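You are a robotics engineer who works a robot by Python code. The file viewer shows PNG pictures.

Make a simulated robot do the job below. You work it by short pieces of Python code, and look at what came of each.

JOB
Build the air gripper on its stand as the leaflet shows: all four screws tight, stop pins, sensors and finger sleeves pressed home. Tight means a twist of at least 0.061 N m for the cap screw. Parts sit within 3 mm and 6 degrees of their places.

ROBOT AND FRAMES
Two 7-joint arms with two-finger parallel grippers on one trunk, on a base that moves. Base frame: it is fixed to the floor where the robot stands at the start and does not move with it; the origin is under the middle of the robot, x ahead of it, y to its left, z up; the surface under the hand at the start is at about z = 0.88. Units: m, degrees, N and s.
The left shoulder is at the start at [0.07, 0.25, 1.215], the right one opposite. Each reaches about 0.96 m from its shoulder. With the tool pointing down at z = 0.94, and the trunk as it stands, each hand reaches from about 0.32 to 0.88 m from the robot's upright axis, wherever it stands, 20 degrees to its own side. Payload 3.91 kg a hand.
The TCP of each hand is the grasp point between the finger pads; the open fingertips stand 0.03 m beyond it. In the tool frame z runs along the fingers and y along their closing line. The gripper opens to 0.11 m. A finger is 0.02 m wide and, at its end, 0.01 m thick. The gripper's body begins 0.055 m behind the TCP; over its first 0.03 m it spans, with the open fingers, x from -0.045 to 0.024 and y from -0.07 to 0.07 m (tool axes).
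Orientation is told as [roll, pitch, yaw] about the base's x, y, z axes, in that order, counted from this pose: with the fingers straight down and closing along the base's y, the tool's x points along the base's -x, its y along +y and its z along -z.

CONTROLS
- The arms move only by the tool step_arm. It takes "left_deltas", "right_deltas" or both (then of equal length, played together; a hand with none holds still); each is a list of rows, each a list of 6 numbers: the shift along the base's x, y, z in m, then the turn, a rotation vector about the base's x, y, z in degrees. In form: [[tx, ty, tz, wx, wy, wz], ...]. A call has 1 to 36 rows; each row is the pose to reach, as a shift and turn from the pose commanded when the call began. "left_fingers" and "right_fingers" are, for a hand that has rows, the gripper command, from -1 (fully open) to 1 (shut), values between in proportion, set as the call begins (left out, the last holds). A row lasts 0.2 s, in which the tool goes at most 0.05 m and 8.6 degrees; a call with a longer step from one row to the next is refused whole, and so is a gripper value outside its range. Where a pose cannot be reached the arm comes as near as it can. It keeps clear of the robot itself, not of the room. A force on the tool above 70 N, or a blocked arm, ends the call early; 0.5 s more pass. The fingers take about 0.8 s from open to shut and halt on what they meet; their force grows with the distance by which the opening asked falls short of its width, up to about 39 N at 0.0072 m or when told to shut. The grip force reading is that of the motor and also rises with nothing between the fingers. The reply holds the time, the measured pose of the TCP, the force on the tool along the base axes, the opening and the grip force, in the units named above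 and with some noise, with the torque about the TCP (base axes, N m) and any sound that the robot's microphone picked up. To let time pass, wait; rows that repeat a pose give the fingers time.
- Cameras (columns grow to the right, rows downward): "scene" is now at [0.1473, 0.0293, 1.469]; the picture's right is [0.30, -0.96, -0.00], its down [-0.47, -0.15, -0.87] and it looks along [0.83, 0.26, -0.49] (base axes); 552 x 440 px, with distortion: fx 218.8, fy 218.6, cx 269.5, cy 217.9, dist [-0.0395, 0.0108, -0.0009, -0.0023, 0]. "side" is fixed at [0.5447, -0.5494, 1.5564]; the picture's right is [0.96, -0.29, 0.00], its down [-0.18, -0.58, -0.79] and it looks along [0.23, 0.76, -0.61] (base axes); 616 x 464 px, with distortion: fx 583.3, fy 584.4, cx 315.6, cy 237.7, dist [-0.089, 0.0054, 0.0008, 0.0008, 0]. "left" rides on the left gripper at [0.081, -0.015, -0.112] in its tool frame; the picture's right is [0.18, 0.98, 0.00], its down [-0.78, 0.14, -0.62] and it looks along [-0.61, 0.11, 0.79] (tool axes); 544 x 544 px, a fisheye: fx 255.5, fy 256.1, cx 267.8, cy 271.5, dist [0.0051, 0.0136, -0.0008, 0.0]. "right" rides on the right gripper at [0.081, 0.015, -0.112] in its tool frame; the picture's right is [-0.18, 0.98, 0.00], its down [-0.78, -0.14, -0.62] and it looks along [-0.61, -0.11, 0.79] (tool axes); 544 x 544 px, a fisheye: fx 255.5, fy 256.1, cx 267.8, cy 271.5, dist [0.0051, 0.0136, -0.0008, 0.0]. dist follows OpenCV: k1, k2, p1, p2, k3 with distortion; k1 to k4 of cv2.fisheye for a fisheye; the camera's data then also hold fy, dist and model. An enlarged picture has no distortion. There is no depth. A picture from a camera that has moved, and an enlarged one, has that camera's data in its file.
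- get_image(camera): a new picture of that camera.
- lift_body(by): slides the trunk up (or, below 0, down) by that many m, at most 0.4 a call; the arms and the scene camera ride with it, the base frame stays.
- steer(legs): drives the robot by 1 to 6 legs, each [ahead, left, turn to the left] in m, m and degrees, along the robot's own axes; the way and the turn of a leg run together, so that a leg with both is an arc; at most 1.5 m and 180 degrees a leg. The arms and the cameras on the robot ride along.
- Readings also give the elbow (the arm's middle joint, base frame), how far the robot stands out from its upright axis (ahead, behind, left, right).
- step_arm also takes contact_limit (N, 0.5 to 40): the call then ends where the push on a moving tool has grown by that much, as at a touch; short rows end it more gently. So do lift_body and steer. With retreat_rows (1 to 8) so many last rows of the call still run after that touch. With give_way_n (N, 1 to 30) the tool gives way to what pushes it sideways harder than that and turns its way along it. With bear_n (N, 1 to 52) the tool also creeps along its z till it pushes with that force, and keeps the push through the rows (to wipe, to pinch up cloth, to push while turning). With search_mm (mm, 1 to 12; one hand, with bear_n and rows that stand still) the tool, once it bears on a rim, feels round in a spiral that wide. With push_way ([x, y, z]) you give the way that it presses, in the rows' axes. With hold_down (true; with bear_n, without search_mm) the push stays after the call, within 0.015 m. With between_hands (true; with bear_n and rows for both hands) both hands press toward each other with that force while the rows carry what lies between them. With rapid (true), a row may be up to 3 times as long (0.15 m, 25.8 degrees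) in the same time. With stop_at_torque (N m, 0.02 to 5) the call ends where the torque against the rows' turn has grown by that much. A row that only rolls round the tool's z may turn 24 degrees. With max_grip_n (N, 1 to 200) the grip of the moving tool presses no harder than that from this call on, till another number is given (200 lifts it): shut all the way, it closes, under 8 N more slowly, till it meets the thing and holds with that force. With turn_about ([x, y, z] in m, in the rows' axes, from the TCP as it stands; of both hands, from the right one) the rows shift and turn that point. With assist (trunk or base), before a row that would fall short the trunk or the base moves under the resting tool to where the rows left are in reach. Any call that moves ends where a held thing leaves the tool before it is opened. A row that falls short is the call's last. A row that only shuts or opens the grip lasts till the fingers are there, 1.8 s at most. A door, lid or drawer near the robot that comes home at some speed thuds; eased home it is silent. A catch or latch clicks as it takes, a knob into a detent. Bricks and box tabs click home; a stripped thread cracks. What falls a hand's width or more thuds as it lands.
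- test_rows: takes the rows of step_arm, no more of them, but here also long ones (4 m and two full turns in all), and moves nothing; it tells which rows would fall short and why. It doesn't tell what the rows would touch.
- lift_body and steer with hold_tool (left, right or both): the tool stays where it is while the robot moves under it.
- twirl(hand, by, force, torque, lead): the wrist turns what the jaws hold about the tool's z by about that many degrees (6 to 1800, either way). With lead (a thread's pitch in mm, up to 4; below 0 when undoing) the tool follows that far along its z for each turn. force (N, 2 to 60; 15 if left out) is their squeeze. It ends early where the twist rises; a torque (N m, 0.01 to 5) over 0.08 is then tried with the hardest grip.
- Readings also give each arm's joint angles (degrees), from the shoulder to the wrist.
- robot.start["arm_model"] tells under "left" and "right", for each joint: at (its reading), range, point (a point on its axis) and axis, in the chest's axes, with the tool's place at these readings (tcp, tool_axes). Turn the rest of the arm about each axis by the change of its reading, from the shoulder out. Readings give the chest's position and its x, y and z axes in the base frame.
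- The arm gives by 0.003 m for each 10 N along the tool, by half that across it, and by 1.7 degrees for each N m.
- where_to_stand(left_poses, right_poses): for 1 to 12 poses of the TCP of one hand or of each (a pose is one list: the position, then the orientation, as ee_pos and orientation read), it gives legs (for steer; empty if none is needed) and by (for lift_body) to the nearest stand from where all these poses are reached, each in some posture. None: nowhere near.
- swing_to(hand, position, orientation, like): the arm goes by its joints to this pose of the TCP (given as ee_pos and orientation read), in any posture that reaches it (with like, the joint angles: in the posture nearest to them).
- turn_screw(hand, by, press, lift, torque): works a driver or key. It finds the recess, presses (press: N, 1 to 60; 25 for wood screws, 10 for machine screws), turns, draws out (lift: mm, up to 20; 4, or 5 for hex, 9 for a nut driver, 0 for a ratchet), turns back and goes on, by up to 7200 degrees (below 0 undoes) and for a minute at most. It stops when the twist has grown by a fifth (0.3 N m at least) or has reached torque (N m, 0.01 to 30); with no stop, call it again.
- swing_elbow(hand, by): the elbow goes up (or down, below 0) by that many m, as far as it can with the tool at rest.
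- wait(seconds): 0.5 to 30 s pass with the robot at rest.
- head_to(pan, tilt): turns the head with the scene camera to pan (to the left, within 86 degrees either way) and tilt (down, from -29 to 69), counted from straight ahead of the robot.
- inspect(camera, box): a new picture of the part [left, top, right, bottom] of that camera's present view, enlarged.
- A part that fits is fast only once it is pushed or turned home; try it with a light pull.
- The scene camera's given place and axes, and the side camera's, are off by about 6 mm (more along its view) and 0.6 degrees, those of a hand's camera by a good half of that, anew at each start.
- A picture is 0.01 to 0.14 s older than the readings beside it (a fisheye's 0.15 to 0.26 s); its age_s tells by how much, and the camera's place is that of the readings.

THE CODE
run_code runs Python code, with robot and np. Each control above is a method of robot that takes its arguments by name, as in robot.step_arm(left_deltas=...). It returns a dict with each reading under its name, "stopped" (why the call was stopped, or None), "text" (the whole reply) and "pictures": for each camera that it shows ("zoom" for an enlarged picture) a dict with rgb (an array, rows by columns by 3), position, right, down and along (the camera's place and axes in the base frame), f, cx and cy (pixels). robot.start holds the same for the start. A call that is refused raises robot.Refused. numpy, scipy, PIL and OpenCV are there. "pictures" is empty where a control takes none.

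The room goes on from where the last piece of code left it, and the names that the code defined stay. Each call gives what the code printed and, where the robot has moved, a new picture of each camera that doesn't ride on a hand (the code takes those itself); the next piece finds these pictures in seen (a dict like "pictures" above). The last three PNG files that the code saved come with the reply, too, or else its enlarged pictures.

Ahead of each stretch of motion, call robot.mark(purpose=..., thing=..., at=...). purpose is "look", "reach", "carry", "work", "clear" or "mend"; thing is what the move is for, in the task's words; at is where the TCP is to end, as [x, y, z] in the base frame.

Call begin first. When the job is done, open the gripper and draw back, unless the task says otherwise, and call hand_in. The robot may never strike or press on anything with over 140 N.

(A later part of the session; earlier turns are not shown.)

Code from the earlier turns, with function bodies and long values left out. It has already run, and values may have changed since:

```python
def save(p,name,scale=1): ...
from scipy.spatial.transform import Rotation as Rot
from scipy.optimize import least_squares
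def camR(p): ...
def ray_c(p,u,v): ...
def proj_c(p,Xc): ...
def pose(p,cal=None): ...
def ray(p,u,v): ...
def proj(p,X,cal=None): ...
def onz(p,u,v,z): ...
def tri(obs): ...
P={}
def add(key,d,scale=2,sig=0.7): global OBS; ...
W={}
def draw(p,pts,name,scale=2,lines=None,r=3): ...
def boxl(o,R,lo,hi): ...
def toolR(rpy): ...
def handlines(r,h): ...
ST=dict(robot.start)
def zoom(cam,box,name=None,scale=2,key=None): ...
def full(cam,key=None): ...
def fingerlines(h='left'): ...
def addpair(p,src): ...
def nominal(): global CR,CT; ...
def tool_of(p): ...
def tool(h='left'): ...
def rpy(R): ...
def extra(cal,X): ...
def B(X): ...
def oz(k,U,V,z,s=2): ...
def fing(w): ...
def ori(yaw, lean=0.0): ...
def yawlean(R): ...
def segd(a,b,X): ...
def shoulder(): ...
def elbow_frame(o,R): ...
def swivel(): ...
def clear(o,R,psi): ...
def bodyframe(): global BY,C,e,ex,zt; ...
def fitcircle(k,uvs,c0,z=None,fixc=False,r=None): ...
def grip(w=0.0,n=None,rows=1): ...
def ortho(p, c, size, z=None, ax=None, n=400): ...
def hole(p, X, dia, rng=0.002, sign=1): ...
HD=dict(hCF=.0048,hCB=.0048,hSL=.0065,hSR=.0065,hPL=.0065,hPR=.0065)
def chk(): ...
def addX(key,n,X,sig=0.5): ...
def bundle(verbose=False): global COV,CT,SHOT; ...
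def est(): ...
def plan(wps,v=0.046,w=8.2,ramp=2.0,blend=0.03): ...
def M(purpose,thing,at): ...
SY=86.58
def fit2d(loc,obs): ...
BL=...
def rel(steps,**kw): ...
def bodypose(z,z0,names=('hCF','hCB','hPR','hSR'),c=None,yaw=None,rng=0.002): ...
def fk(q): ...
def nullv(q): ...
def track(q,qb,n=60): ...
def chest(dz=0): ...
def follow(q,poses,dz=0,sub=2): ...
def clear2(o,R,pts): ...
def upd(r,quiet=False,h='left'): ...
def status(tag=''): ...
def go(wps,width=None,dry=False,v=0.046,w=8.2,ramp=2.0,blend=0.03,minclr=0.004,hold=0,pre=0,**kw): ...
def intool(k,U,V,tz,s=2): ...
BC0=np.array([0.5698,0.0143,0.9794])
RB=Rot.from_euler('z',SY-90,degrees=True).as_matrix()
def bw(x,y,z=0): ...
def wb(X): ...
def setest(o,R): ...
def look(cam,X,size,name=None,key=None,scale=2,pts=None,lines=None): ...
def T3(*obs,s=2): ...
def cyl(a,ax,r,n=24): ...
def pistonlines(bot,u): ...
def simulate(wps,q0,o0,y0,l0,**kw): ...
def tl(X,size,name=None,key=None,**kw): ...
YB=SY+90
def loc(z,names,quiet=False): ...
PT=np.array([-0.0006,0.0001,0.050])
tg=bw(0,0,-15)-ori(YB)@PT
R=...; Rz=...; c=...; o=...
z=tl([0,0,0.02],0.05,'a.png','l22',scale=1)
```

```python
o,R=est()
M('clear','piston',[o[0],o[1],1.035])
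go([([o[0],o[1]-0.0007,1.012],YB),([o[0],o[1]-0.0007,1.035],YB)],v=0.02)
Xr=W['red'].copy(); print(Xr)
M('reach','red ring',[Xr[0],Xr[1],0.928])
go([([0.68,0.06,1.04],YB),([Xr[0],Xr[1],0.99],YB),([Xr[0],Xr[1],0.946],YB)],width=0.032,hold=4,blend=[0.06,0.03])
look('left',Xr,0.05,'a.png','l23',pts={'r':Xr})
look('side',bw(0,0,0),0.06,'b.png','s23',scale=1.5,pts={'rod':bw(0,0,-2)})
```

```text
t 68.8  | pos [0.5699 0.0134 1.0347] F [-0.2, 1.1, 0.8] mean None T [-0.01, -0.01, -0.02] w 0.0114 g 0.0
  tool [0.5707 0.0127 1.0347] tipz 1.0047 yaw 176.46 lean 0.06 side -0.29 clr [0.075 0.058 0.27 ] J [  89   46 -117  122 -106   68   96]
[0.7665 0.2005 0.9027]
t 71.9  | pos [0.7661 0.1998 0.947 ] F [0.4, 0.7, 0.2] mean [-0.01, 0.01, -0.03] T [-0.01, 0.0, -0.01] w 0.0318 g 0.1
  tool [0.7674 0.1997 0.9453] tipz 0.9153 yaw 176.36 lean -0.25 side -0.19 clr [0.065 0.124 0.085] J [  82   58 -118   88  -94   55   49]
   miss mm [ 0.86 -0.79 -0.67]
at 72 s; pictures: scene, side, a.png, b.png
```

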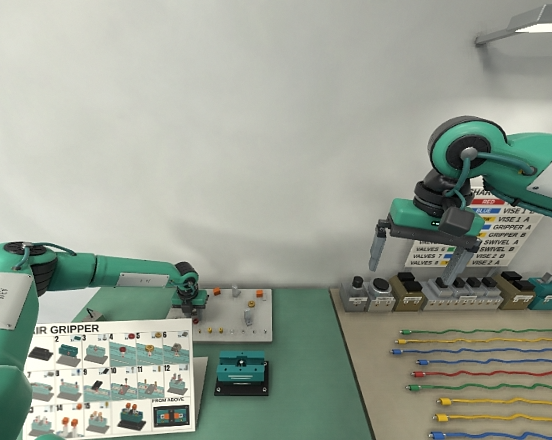

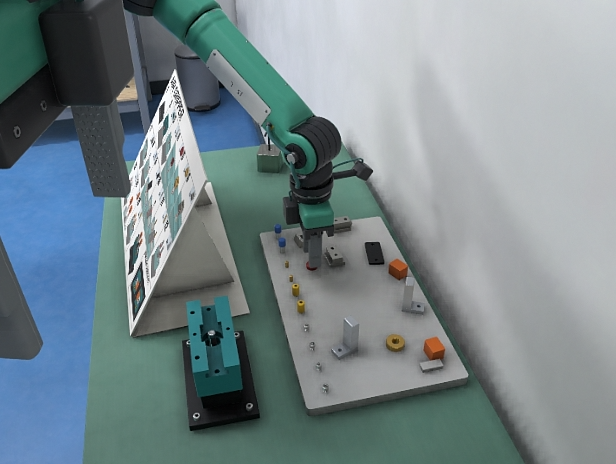

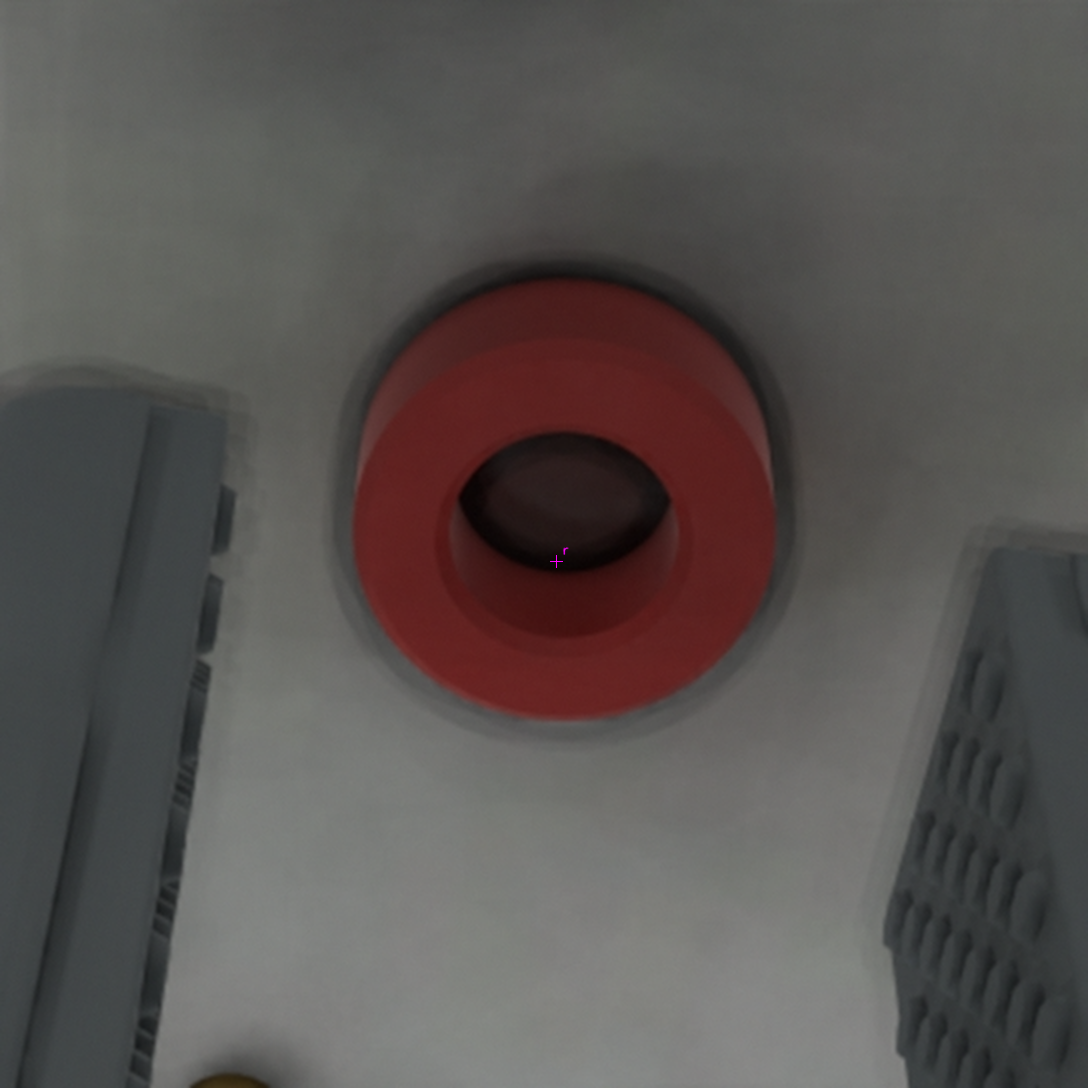

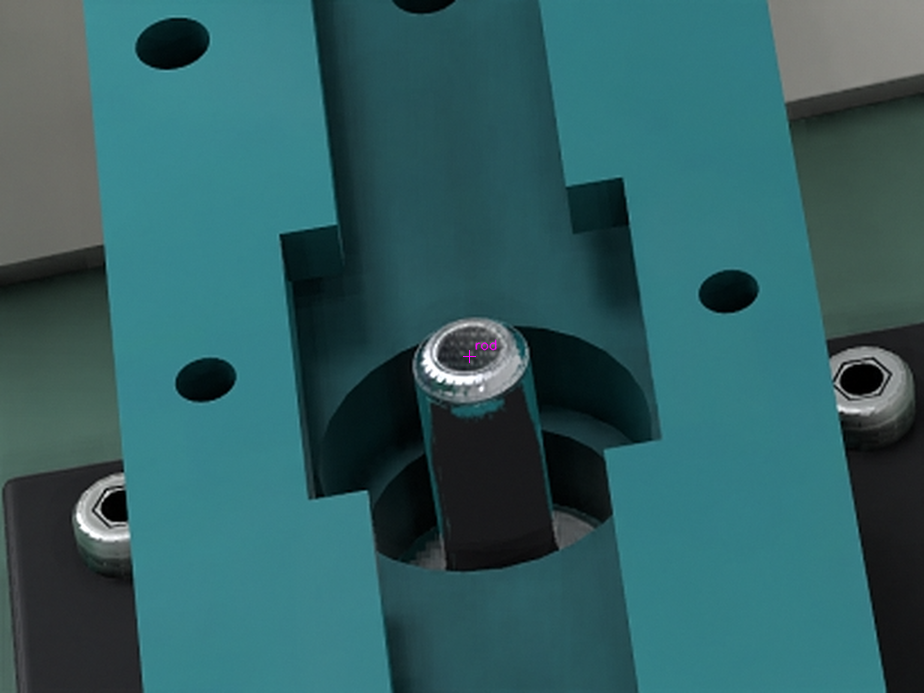

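```python
x,er=fitcircle('l23',[(353,530),(380,630),(460,700),(565,720),(680,690),(755,610),(777,525),(730,410),(565,336),(420,395)],Xr,z=0.9023); print('OD',x,er)
x2,er=fitcircle('l23',[(451,533),(490,610),(565,637),(640,608),(680,533),(640,455),(565,432),(495,452)],Xr,z=0.9023); print('ID',x2,er)
x3,er=fitcircle('l23',[(470,520),(510,557),(565,572),(620,558),(660,522)],np.r_[x2[:2],0.897],fixc=True,r=x2[2]); print('bottom',x3,er)
Xr=np.r_[x[:2],0.903]
def lift(dz,v=0.008,hold=2,**kw):
    o,R=tool(); y,l=yawlean(R); return go([(o+[0,0,dz],y,l)],v=v,ramp=2,hold=hold,**kw)
go([([Xr[0],Xr[1],0.9275],YB)],v=0.008)
grip(0.0,n=15,rows=3)
tl([0,0,0.028],0.05,'a.png','l24',scale=1.5)
M('carry','red ring',bw(0,0,30.7))
lift(0.04,v=0.007)
tl([0,0,0.028],0.05,'b.png','l25',scale=1.5)
```

```text
OD [0.7676 0.2002 0.0099 0.9027] 0.2
ID [0.7677 0.2002 0.0053 0.9027] 0.1
bottom [0.7677 0.2002 0.01   0.8958] 0.04
t 73.2  | pos [0.7664 0.202  0.9284] F [-0.8, 0.5, 0.8] mean None T [0.03, 0.0, -0.01] w 0.0318 g 0.1
  tool [0.7671 0.1996 0.9273] tipz 0.8973 yaw 176.90 lean -0.20 side -0.31 clr [0.058 0.124 0.085] J [  82   57 -120   87  -93   53   49]
t 74.8  | pos [0.7662 0.2003 0.9282] F [-0.3, 0.1, 2.1] mean [0.17, 0.14, 1.02] T [-0.01, -0.02, -0.02] w 0.0188 g 13.1
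  tool [0.7684 0.1997 0.9267] tipz 0.8967 yaw 177.01 lean 0.02 side -0.16 clr [0.058 0.126 0.084] J [  82   57 -120   86  -93   53   49]
t 76.9  | pos [0.7657 0.2004 0.9682] F [-0.2, -0.6, -0.5] mean [-0.06, -0.31, -0.27] T [0.01, -0.01, -0.02] w 0.0188 g 13.2
  tool [0.7682 0.2    0.9671] tipz 0.9371 yaw 176.98 lean 0.18 side -0.09 clr [0.077 0.127 0.083] J [  86   60 -119   90  -93   58   49]
   miss mm [-0.22  0.32  0.44]
at 77 s; pictures: scene, side, a.png, b.png
```

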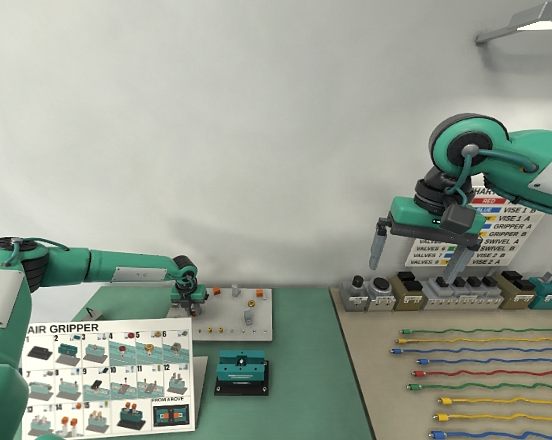

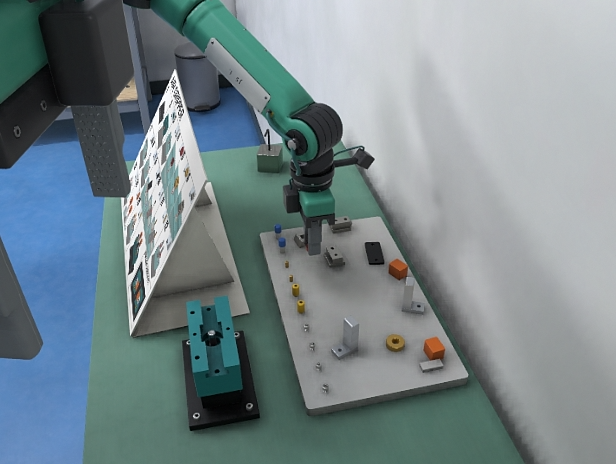

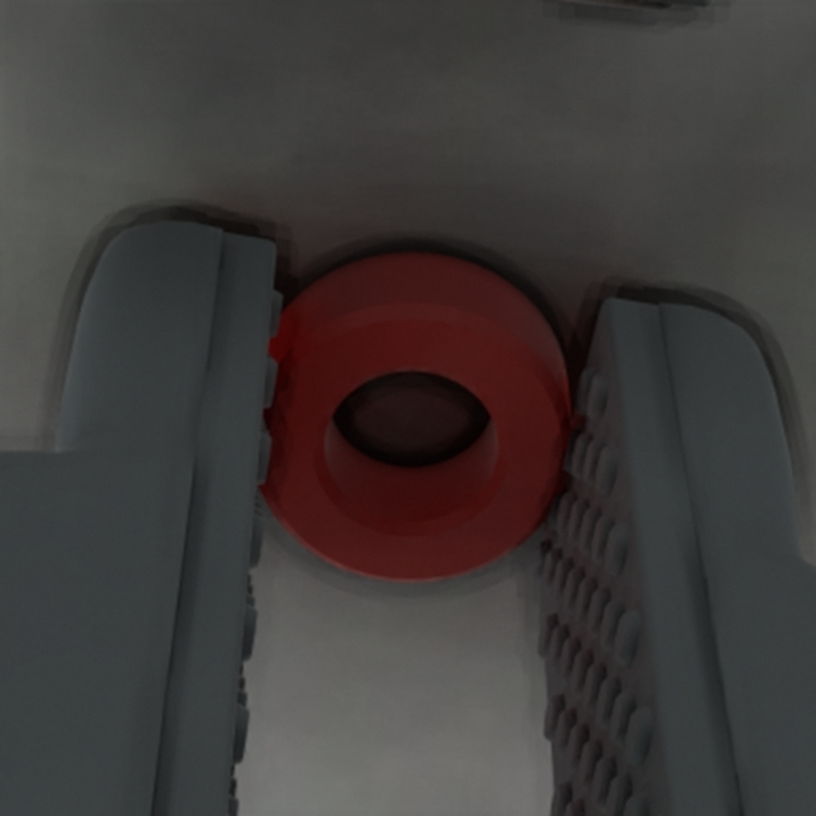

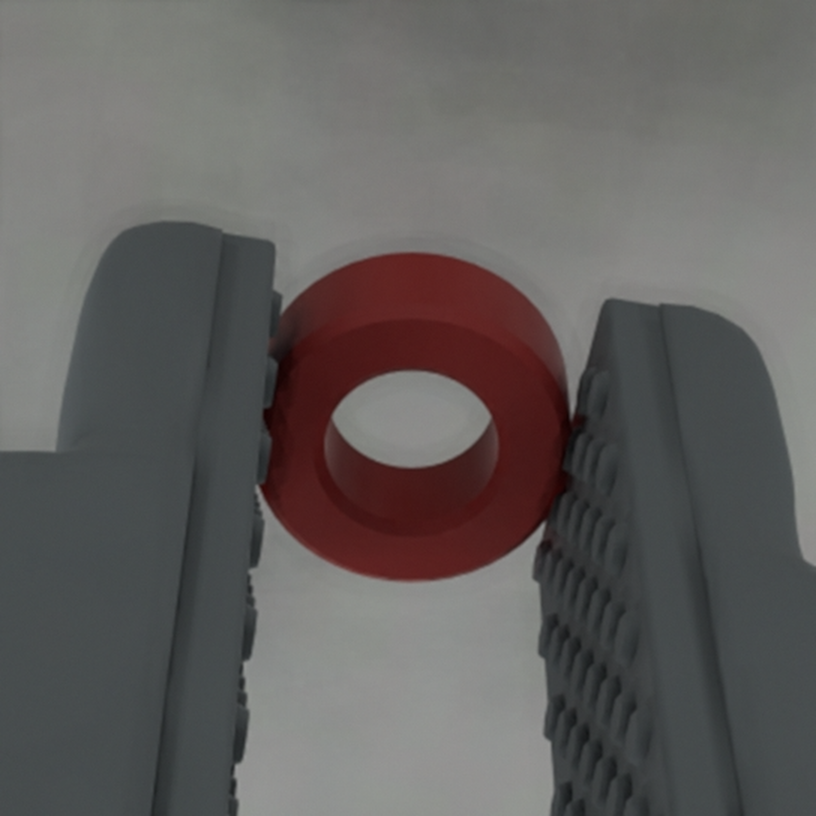

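```python
def tcircle(k,uvs,r,z0,s=2,fixz=False):
    def f(x):
        zz=z0 if fixz else x[2]
        return np.r_[[np.linalg.norm(intool(k,*uv,zz,s)[:2]-x[:2])-r for uv in uvs],1e-3*(x[2]-z0)]*1e3
    q=least_squares(f,[0,0,z0],x_scale=1e-3); return q.x*1e3,np.abs(q.fun).max().round(2)
print(tcircle('l25',[(411,369),(360,385),(328,420),(323,450),(465,385),(494,420),(499,450)],0.0053,0.0242,1.5,True))
print(tcircle('l25',[(415,581),(330,558),(275,505),(500,556),(552,505),(418,304),(320,330),(515,338)],0.0099,0.0242,1.5))
print(tcircle('l25',[(411,467),(360,452),(335,430),(460,452),(487,430)],0.0053,0.0302,1.5,True))
RT=np.array([0.0003,0,0.031])
tg=bw(0,0.2,5)-ori(YB)@RT
go([([0.69,0.05,1.015],YB),([tg[0]+0.02,tg[1],1.03],YB),([tg[0],tg[1],1.028],YB),(tg,YB)],v=0.022,ramp=3,hold=4,blend=[0.07,0.02,0.008])
z=look('left',bw(5,0,0),0.14,None,'l26b'); o,R,(c,Rz)=loc(z,('hCB','hSL','hSR','hPL','hPR'))
tl([0,0,0.028],0.05,'a.png','l26',scale=1.5)
```

```text
(array([ 0.5632, -0.1952, 24.2   ]), np.float64(0.07))
(array([-2.2085,  0.4412, 29.0013]), np.float64(0.16))
(array([ 0.8058, -0.2622, 30.2   ]), np.float64(0.15))
t 81.2  | pos [0.5686 0.0144 1.0179] F [0.1, 0.3, -0.7] mean [-0.02, 0.08, -0.15] T [0.02, -0.05, 0.0] w 0.0188 g 13.4
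  tool [0.5686 0.0149 1.017 ] tipz 0.9870 yaw 176.38 lean 0.16 side 0.40 clr [0.061 0.054 0.272] J [  87   45 -118  121 -109   65   97]
   miss mm [-0.87  0.42  1.56]
loc: body seen off [-0.79 -0.54  0.49] yaw 0.04 res 0.15 | tips in body [-0.52  0.94  7.07]
at 81 s; pictures: scene, side, a.png
```

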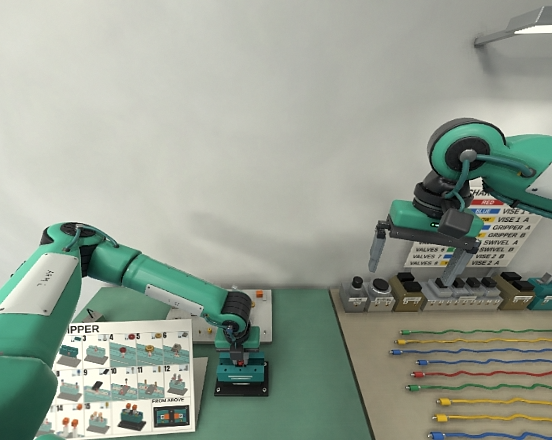

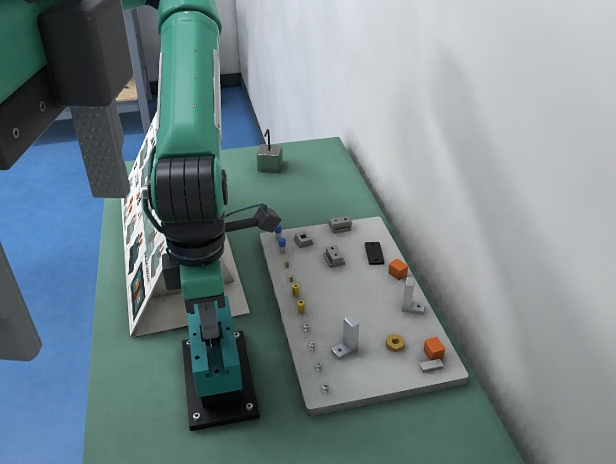

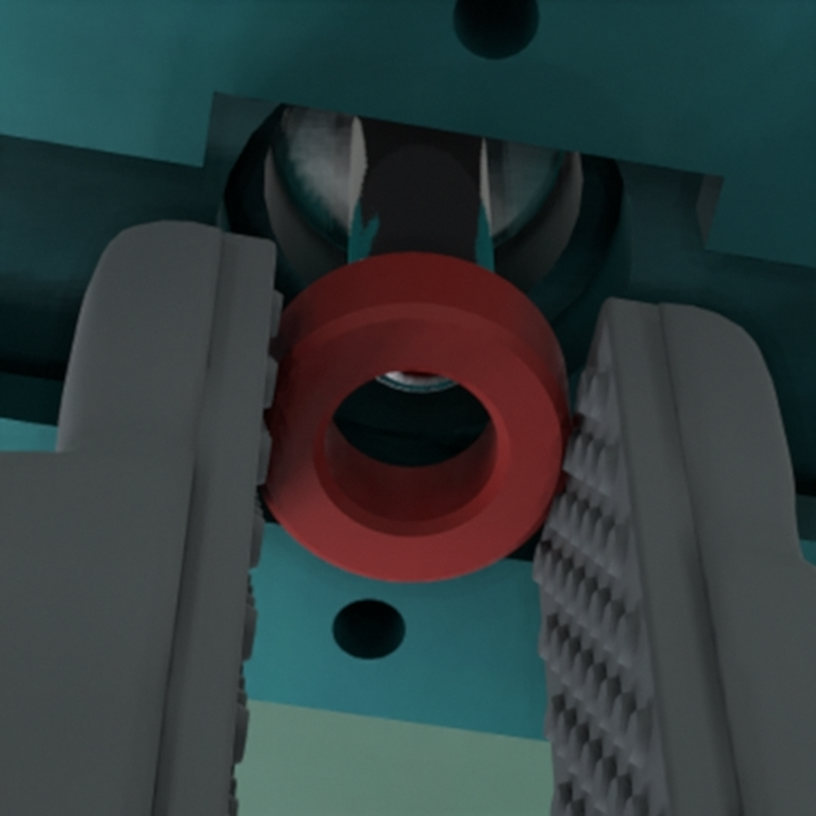

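```python
RT=np.array([0.00065,-0.0002,0.031])
def aim(PTt,target,yaw,lean=0): return np.array(target)-ori(yaw,lean)@np.array(PTt)
tg=aim(RT,bw(0.1,0.2,-0.6),YB)
go([(tg,YB)],v=0.003,hold=4)
z=look('left',bw(5,0,0),0.14,None,'l27b'); o,R,(c,Rz)=loc(z,('hCB','hSL','hSR','hCF','hPL')); print('ring',wb(o+R@RT))
tl([0,0,0.028],0.05,'a.png','l27',scale=1.5)
```

```text
t 83.1  | pos [0.5674 0.0135 1.0114] F [0.2, 0.6, 4.1] mean [0.24, 0.91, 3.76] T [-0.04, 0.03, 0.01] w 0.0188 g 13.0
  tool [0.5691 0.0124 1.0113] tipz 0.9813 yaw 176.45 lean -0.35 side -0.05 clr [0.058 0.057 0.272] J [  86   45 -118  120 -110   65   98]
   miss mm [-0.15 -1.98  1.53]
loc: body seen off [ 0.56 -1.47  0.46] yaw 0.15 res 0.1 | tips in body [-1.05 -0.52  1.47]
ring [-0.3883 -0.325   0.4754]
at 83 s; pictures: scene, side, a.png
```

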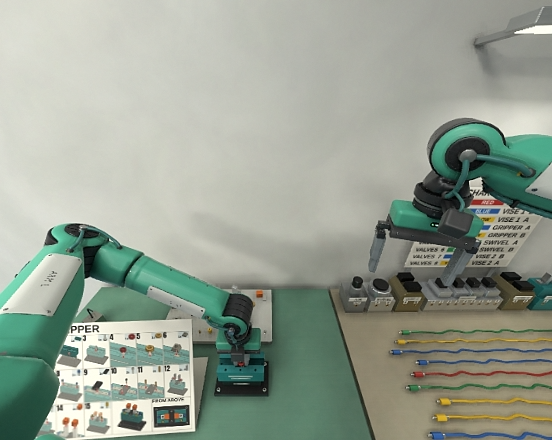

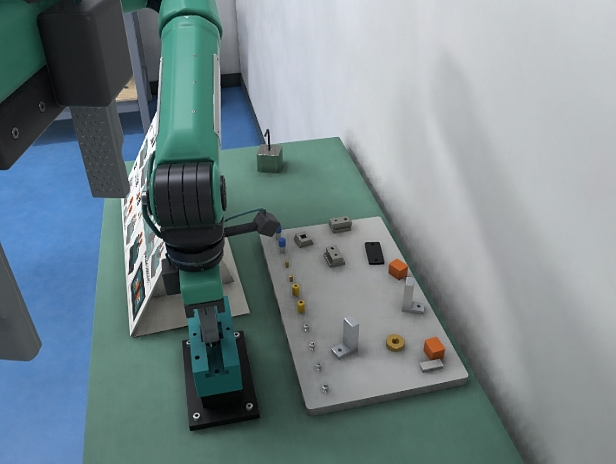

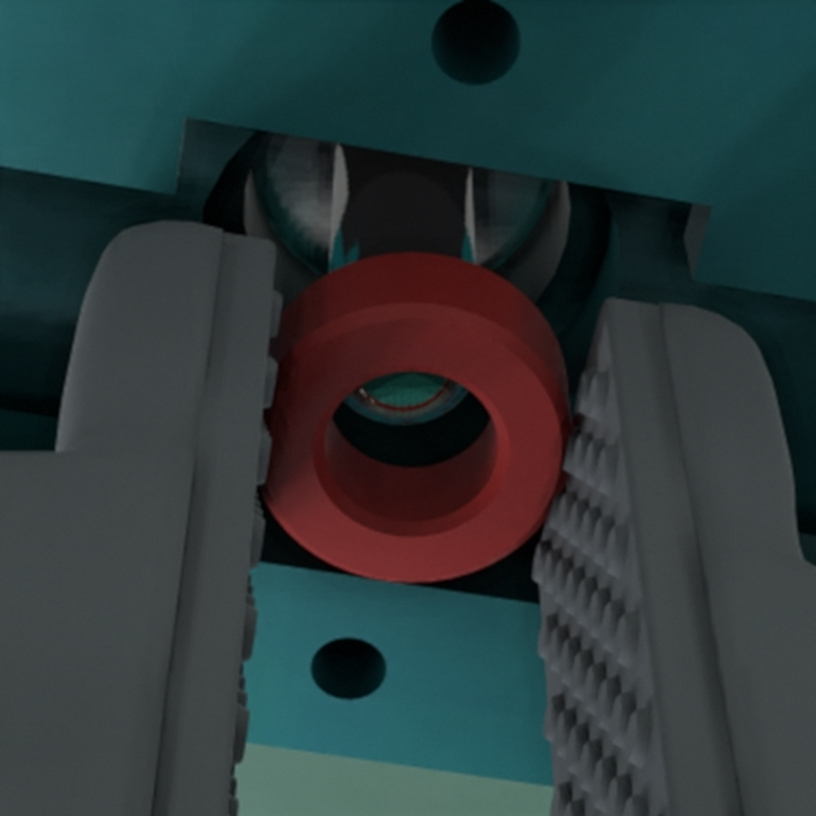

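```python
r=rel([[0.0004,0.0005,0.0006]]*3)
z=look('left',bw(5,0,0),0.14,None,'l27b'); o,R,(c,Rz)=loc(z,('hCB','hSL','hSR','hCF','hPL')); rg=wb(o+R@RT); print('ring',rg)
if np.hypot(rg[0]-0.1,rg[1]-0.3)<0.9:
    M('clear','red ring',o)
    r=rel([[0,0,0]]*3,left_fingers=fing(0.026),max_grip_n=200)
tl([0,0,0.035],0.05,'a.png','l28',scale=1.5)
```

```text
t 83.8  | pos [0.5672 0.0137 1.0114] F [0.6, -1.5, 2.6] mean [0.86, -0.91, 2.64] T [-0.1, -0.07, 0.04] w 0.0188 g 13.0
  tool [0.5689 0.0126 1.0113] tipz 0.9813 yaw 176.52 lean -0.44 side 0.00 clr [0.057 0.057 0.273] J [  86   45 -118  121 -110   65   98]
loc: body seen off [ 0.45 -1.38  0.25] yaw 0.10 res 0.09 | tips in body [-1.1  -0.37  1.66]
ring [-0.4441 -0.1681  0.6641]
t 84.8  | pos [0.5672 0.0145 1.0115] F [0.1, -0.9, 2.5] mean [0.62, -0.03, 2.75] T [0.0, 0.03, 0.01] w 0.0258 g 0.2
  tool [0.5684 0.0134 1.0121] tipz 0.9821 yaw 176.53 lean -0.32 side 0.02 clr [0.058 0.056 0.273] J [  86   45 -118  121 -110   65   98]
at 85 s; pictures: scene, side, a.png
```

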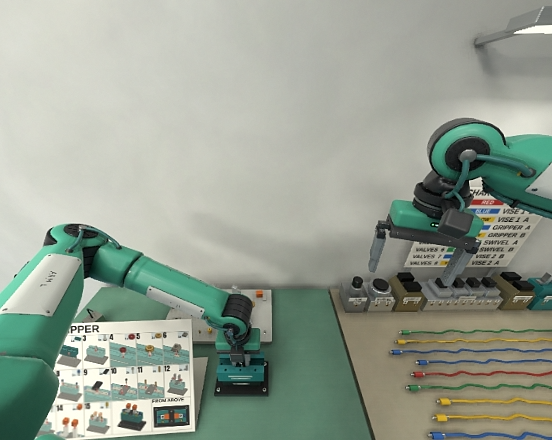

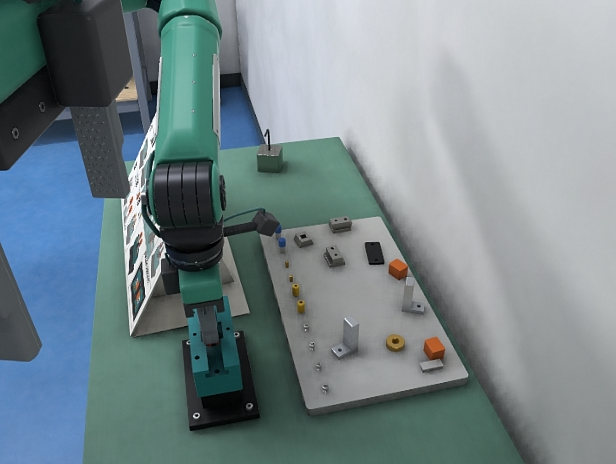

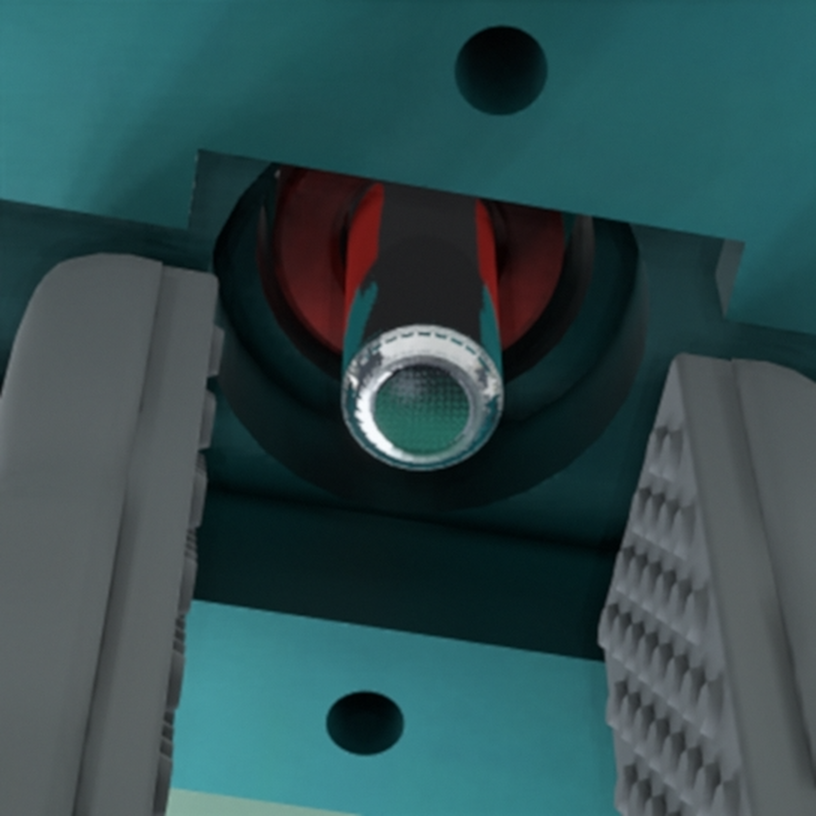

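```python
TIP=0.0316
def loc(z,names,quiet=False,extra=None):
    ob=[]
    for n in names:
        X0=bw(*(BL[n]*1e3)); X,d,sc=hole(z,X0,HD[n],rng=0.0025)
        if abs(d-HD[n])>0.0005 or sc<4: print('  skip',n,round(d*1e3,2),round(sc,1)); continue
        ob.append((n,ray(z,*proj(z,X)[0])))
    def f(x):
        Rz=Rot.from_euler('z',x[3],degrees=True).as_matrix(); out=[]
        for n,(c,d) in ob:
            Y=BC0+x[:3]*1e-3+Rz@RB@BL[n]; out+=list(((c+d*(Y[2]-c[2])/d[2])-Y)[:2]*1e3/0.06)
        return np.r_[out,(x[2]-0.3)/0.6,(x[3]-0.03)/0.12,x[:2]/5]
    q=least_squares(f,np.zeros(4)); x=q.x; c=BC0+x[:3]*1e-3; Rz=Rot.from_euler('z',-x[3],degrees=True).as_matrix()
    o,R=tool_of(z); o2=BC0+Rz@(o-c); R2=Rz@R; setest(o2,R2)
    if not quiet: print('loc: n',len(ob),'seen off',x.round(2),'res %.2f'%(np.abs(q.fun[:-4]).max()*0.06),'| tips in body',wb(o2+TIP*R2[:,2]).round(2),'yaw %.2f lean %.2f'%yawlean(R2))
    return o2,R2,(lambda X: wb(BC0+Rz@(np.array(X)-c)),lambda b: c+Rz.T@RB@(np.array(b)*1e-3))
Xb=W['brass'].copy()
M('reach','brass ring',[Xb[0],Xb[1],0.932])
o,R=tool()
go([(o+[0,0,0.035],170),([0.70,-0.01,1.04],130),([Xb[0],Xb[1],1.02],SY),([Xb[0],Xb[1],0.948],SY)],width=0.04,hold=4,blend=[0.015,0.05,0.03])
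look('left',Xb,0.055,'a.png','l29',pts={'r':Xb},scale=1.5)
```

```text
t 88.7  | pos [ 0.8341 -0.0109  0.9479] F [-0.5, 0.0, -0.2] mean [-0.03, -0.02, -0.19] T [0.01, -0.01, 0.0] w 0.0398 g 0.0
  tool [ 0.8343 -0.0119  0.9468] tipz 0.9168 yaw 86.71 lean 0.06 side -0.15 clr [0.1   0.221 0.056] J [  80   30 -113   64  -86   61  -38]
   miss mm [-0.68 -1.27 -1.23]
at 89 s; pictures: scene, side, a.png
```

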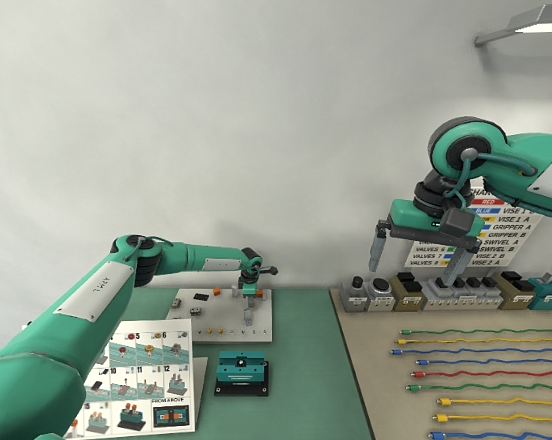

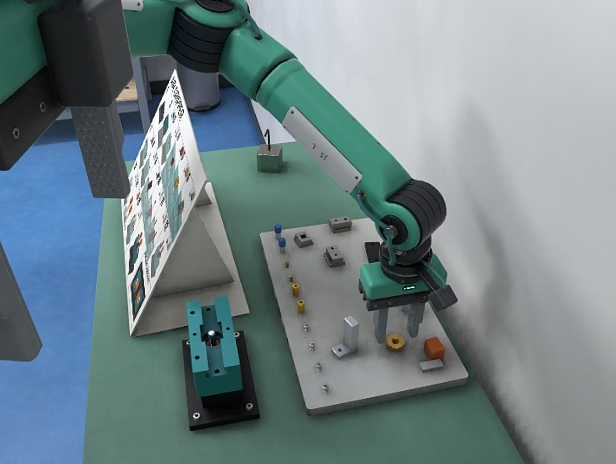

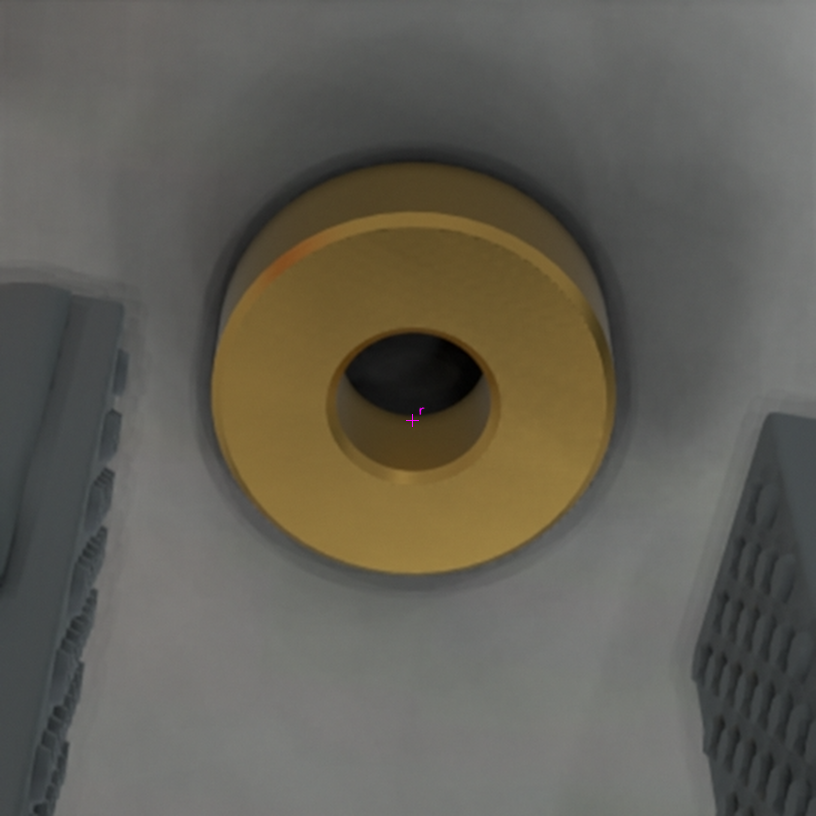

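```python
def fc(k,uvs,c0,s=1.5,**kw): return fitcircle(k,[((U+.5)/s*2-.5,(V+.5)/s*2-.5) for U,V in uvs],c0,**kw)
x,er=fc('l29',[(326,407),(350,350),(413,327),(478,352),(500,407),(475,462),(413,485),(350,462)],Xb,z=0.9055); print('IDch',x,er)
x2,er=fc('l29',[(211,395),(265,272),(413,211),(560,272),(616,395),(560,517),(413,574),(270,520)],Xb,z=0.9048); print('OD',x2,er)
Xb=np.r_[x[:2],0.9055]
go([([Xb[0],Xb[1],0.9311],SY)],v=0.008)
grip(0.0,n=20,rows=3)
za=tl([0,0,0.028],0.055,'a.png','l30',scale=1.5)
M('carry','brass ring',bw(0,0,32))
lift(0.03,v=0.006)
zb=tl([0,0,0.028],0.055,'b.png','l31',scale=1.5)
```

```text
IDch [ 0.8351 -0.0118  0.006   0.9051] 0.07
OD [ 0.8351 -0.0118  0.0138  0.9051] 0.12
t 90.0  | pos [ 0.8353 -0.011   0.9307] F [0.4, -1.9, -0.9] mean None T [0.03, 0.02, 0.04] w 0.0398 g 0.1
  tool [ 0.8352 -0.0112  0.9291] tipz 0.8991 yaw 86.72 lean 0.16 side -0.23 clr [0.089 0.222 0.055] J [  78   29 -112   62  -87   60  -39]
t 91.3  | pos [ 0.8357 -0.0115  0.9308] F [0.2, 0.1, 0.1] mean [-0.15, 0.23, 0.0] T [-0.03, 0.0, -0.02] w 0.0271 g 19.4
  tool [ 0.8366 -0.0113  0.9288] tipz 0.8988 yaw 86.71 lean 0.16 side -0.04 clr [0.089 0.224 0.053] J [  78   29 -112   61  -86   60  -39]
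t 93.5  | pos [ 0.8345 -0.0098  0.9611] F [-0.6, -0.1, 0.0] mean [-0.17, -0.09, -0.23] T [-0.03, 0.0, -0.01] w 0.0271 g 18.9
  tool [ 0.8347 -0.0119  0.9606] tipz 0.9306 yaw 86.72 lean 0.14 side -0.01 clr [0.109 0.222 0.055] J [  81   30 -114   65  -85   62  -38]
   miss mm [-1.88 -0.65  1.77]
at 94 s; pictures: scene, side, a.png, b.png
```

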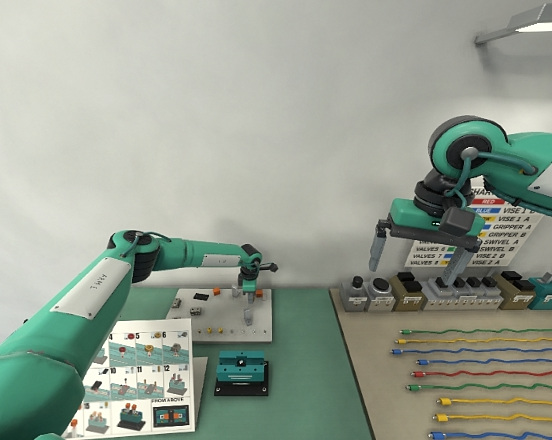

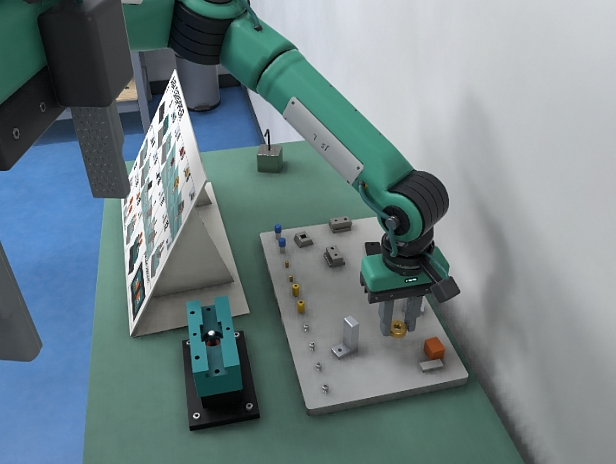

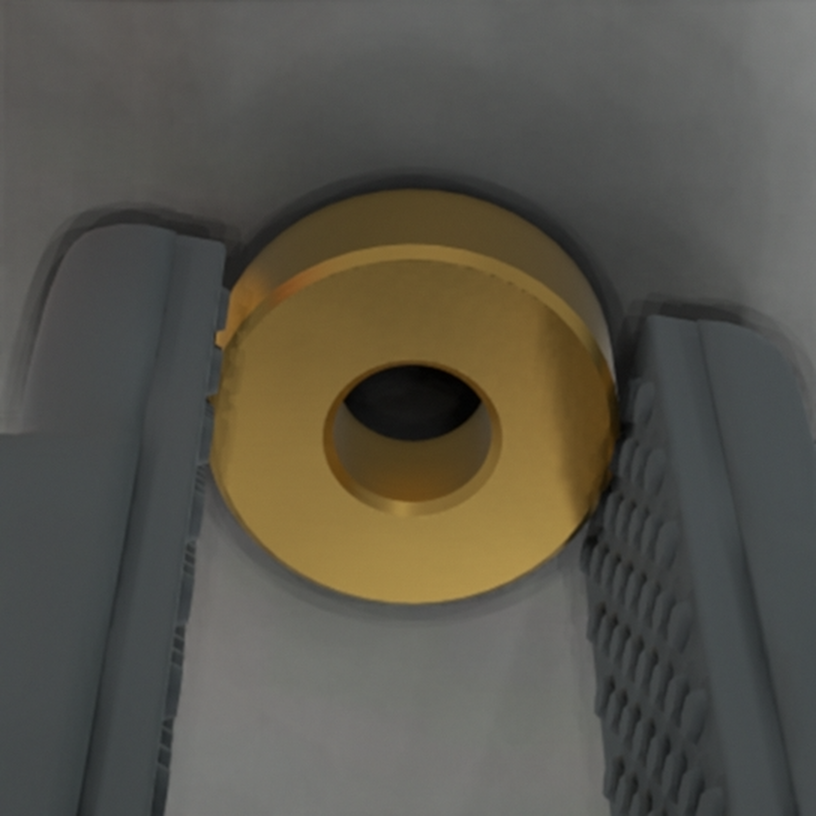

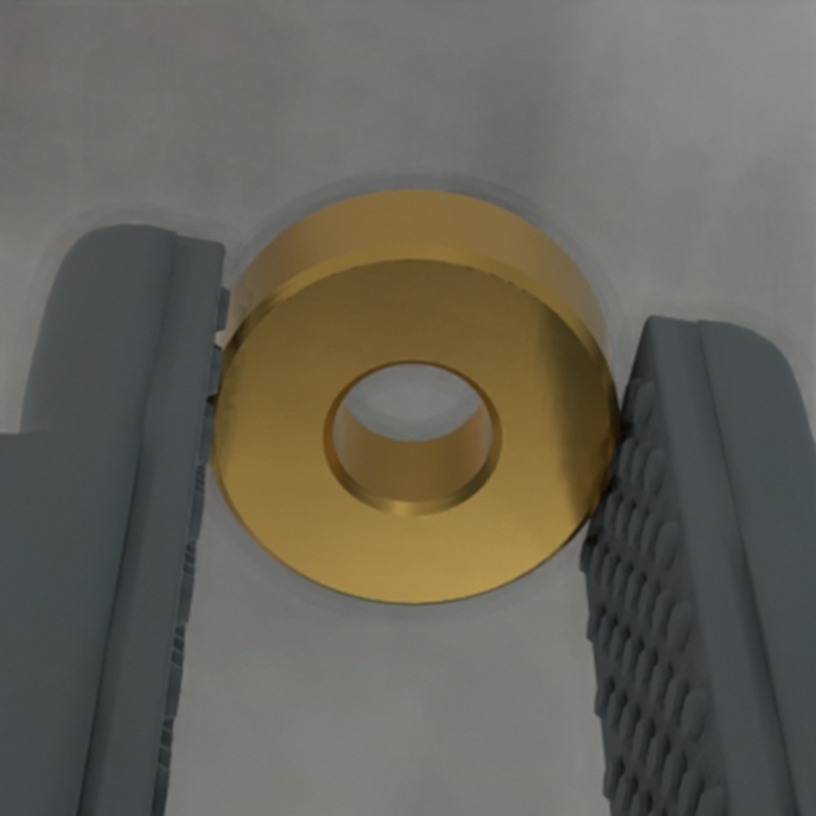

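```python
pts_=[(323,438),(348,384),(413,360),(479,385),(502,438),(476,494),(413,517),(348,494)]
print(tcircle('l31',pts_,x[2],0.0245,1.5),tcircle('l31',pts_,x[2],0.0245,1.5,True))
print(tcircle('l31',[(211,425),(268,305),(413,243),(560,305),(618,425),(562,548),(413,604),(268,548)],x2[2],0.0252,1.5))
BT_=np.array([0.0003,-0.0001,0.0343])
tg=aim(BT_,bw(0,0.2,3),SY)
go([([0.815,0.055,0.99],SY),([0.72,0.055,1.018],SY),([tg[0]+0.02,tg[1],1.032],SY),([tg[0],tg[1],1.03],SY),(tg,SY)],v=0.02,ramp=3,hold=4,blend=[0.03,0.05,0.02,0.008])
z=look('left',bw(0,-25,0),0.11,'b.png','l32b',scale=1.5); o,R,(toB,frB)=loc(z,('hSR','hPR'))
tl([0,0,0.028],0.055,'a.png','l32',scale=1.5)
look('side',bw(0,0,3),0.06,'c.png','s32',scale=1.5)
```

```text
(array([ 0.2959, -0.0438, 24.6975]), np.float64(0.04)) (array([ 0.4103, -0.0654, 24.5   ]), np.float64(0.05))
(array([-0.5684,  0.2575, 26.9718]), np.float64(0.33))
t 98.4  | pos [0.5697 0.0177 1.0188] F [0.6, -1.2, -0.4] mean [-0.27, 0.18, -0.59] T [0.0, -0.02, -0.05] w 0.0271 g 19.1
  tool [0.569  0.0165 1.017 ] tipz 0.9870 yaw 86.22 lean -0.41 side 0.03 clr [0.061 0.07  0.322] J [  89   45 -120  121 -108   64    7]
   miss mm [-0.72  1.73  0.26]
loc: n 2 seen off [-1.42 -0.87  0.68 -0.  ] res 0.02 | tips in body [0.43 2.91 5.29] yaw 86.22 lean -0.41
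at 98 s; pictures: scene, side, b.png, a.png, c.png
```

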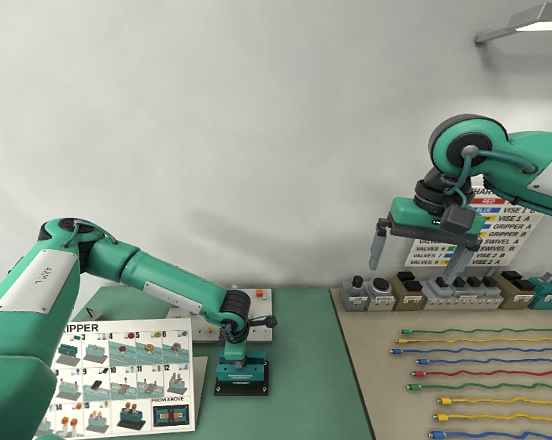

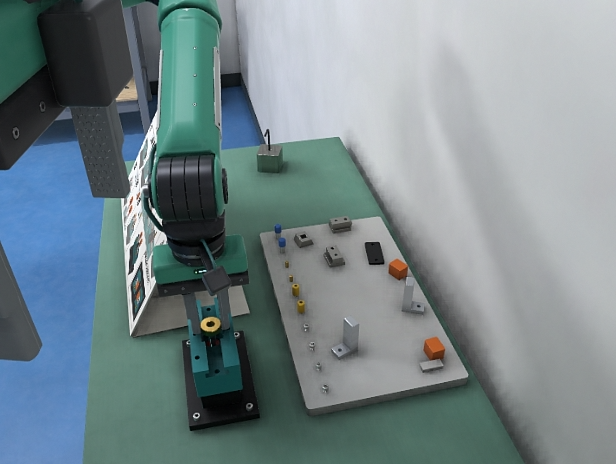

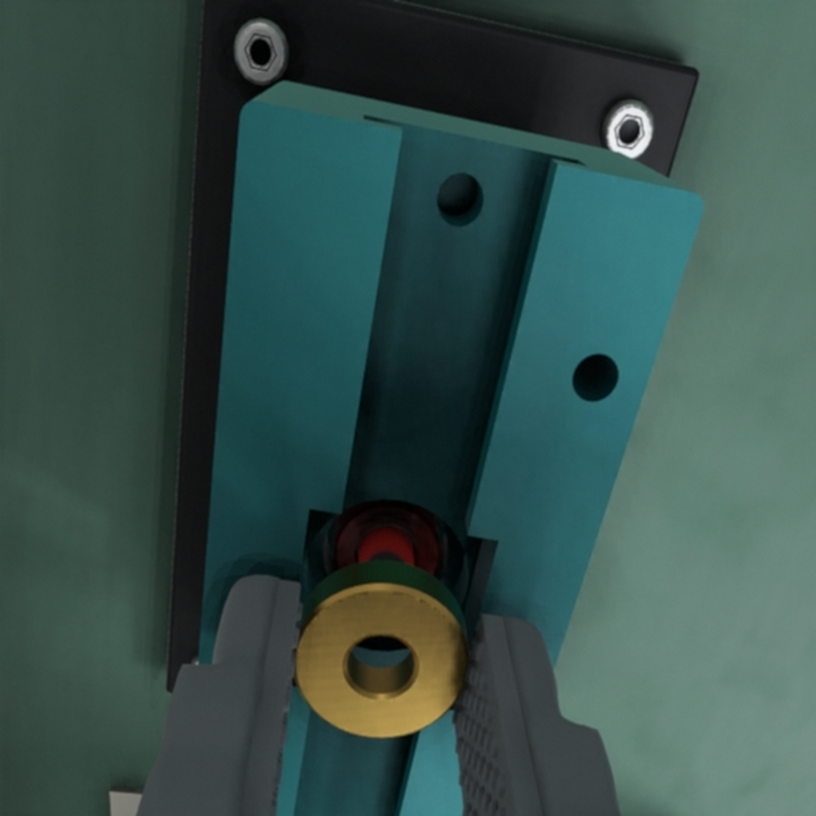

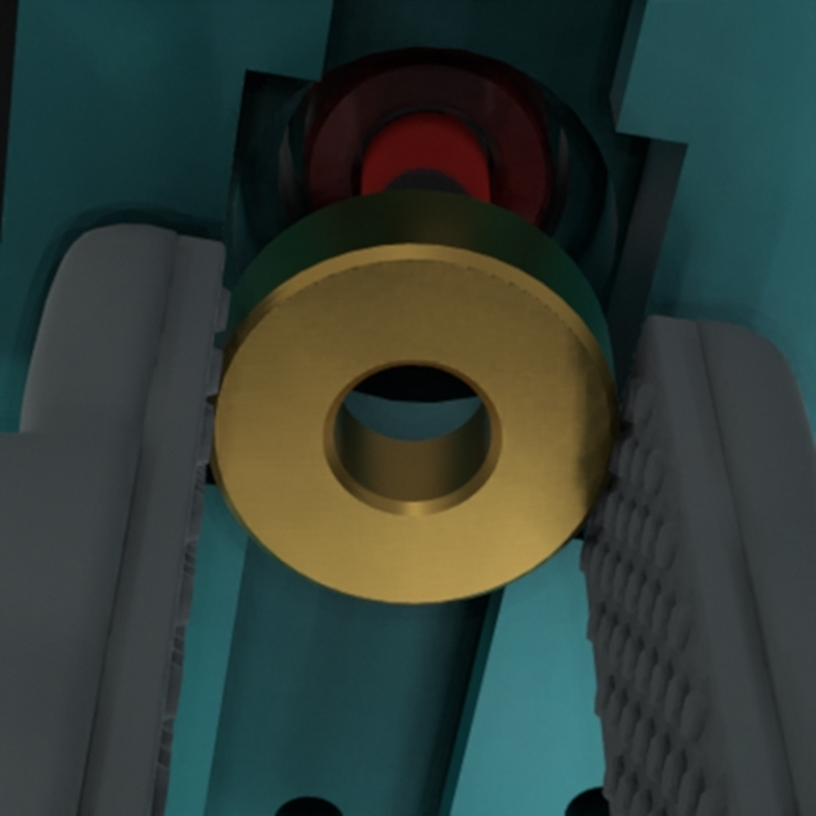

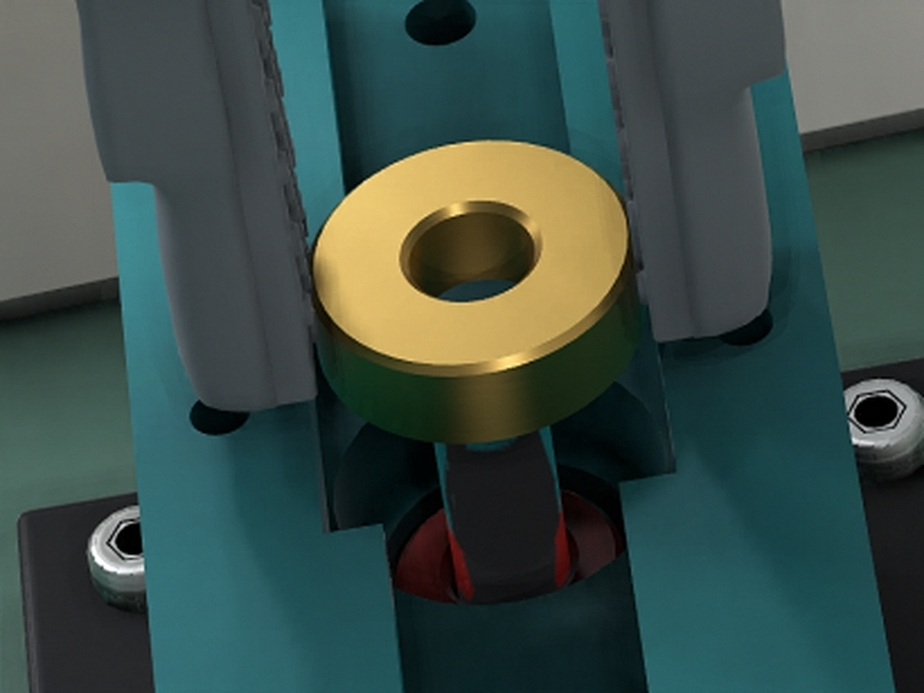

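```python
def align(PTt,target_b,yaw,names,view,lean=0,v=0.003,hold=4,size=0.11,**kw):
    tg=aim(PTt,bw(*target_b),yaw,lean); r=go([(tg,yaw,lean)],v=v,hold=hold,**kw)
    return meas(PTt,names,view,size)
def meas(PTt,names,view,size=0.11,key='cur'):
    z=look('left',bw(*view),size,None,key); o,R,fs=loc(z,names); b=wb(o+R@np.array(PTt)); print('   PART at',b.round(2))
    global toB,frB; toB,frB=fs; return b
b=align(BT_,(0,0.2,0.3),SY,('hSR','hPR'),(0,-25,0))
tl([0,0,0.028],0.055,'a.png','l33',scale=1.5)
```

```text
t 100.1  | pos [0.5703 0.0128 1.0153] F [-0.7, -1.0, -0.2] mean [0.03, 0.09, -0.42] T [0.03, 0.02, 0.03] w 0.0271 g 19.1
  tool [0.5691 0.0122 1.0147] tipz 0.9847 yaw 86.75 lean 0.13 side 0.02 clr [0.062 0.075 0.322] J [  89   44 -120  121 -108   64    8]
   miss mm [-0.58 -2.61  0.72]
loc: n 2 seen off [-0.51 -1.33  0.38  0.02] res 0.01 | tips in body [-0.11 -0.71  3.34] yaw 86.73 lean 0.13
   PART at [-0.01 -1.01  0.64]
at 100 s; pictures: scene, side, a.png
```

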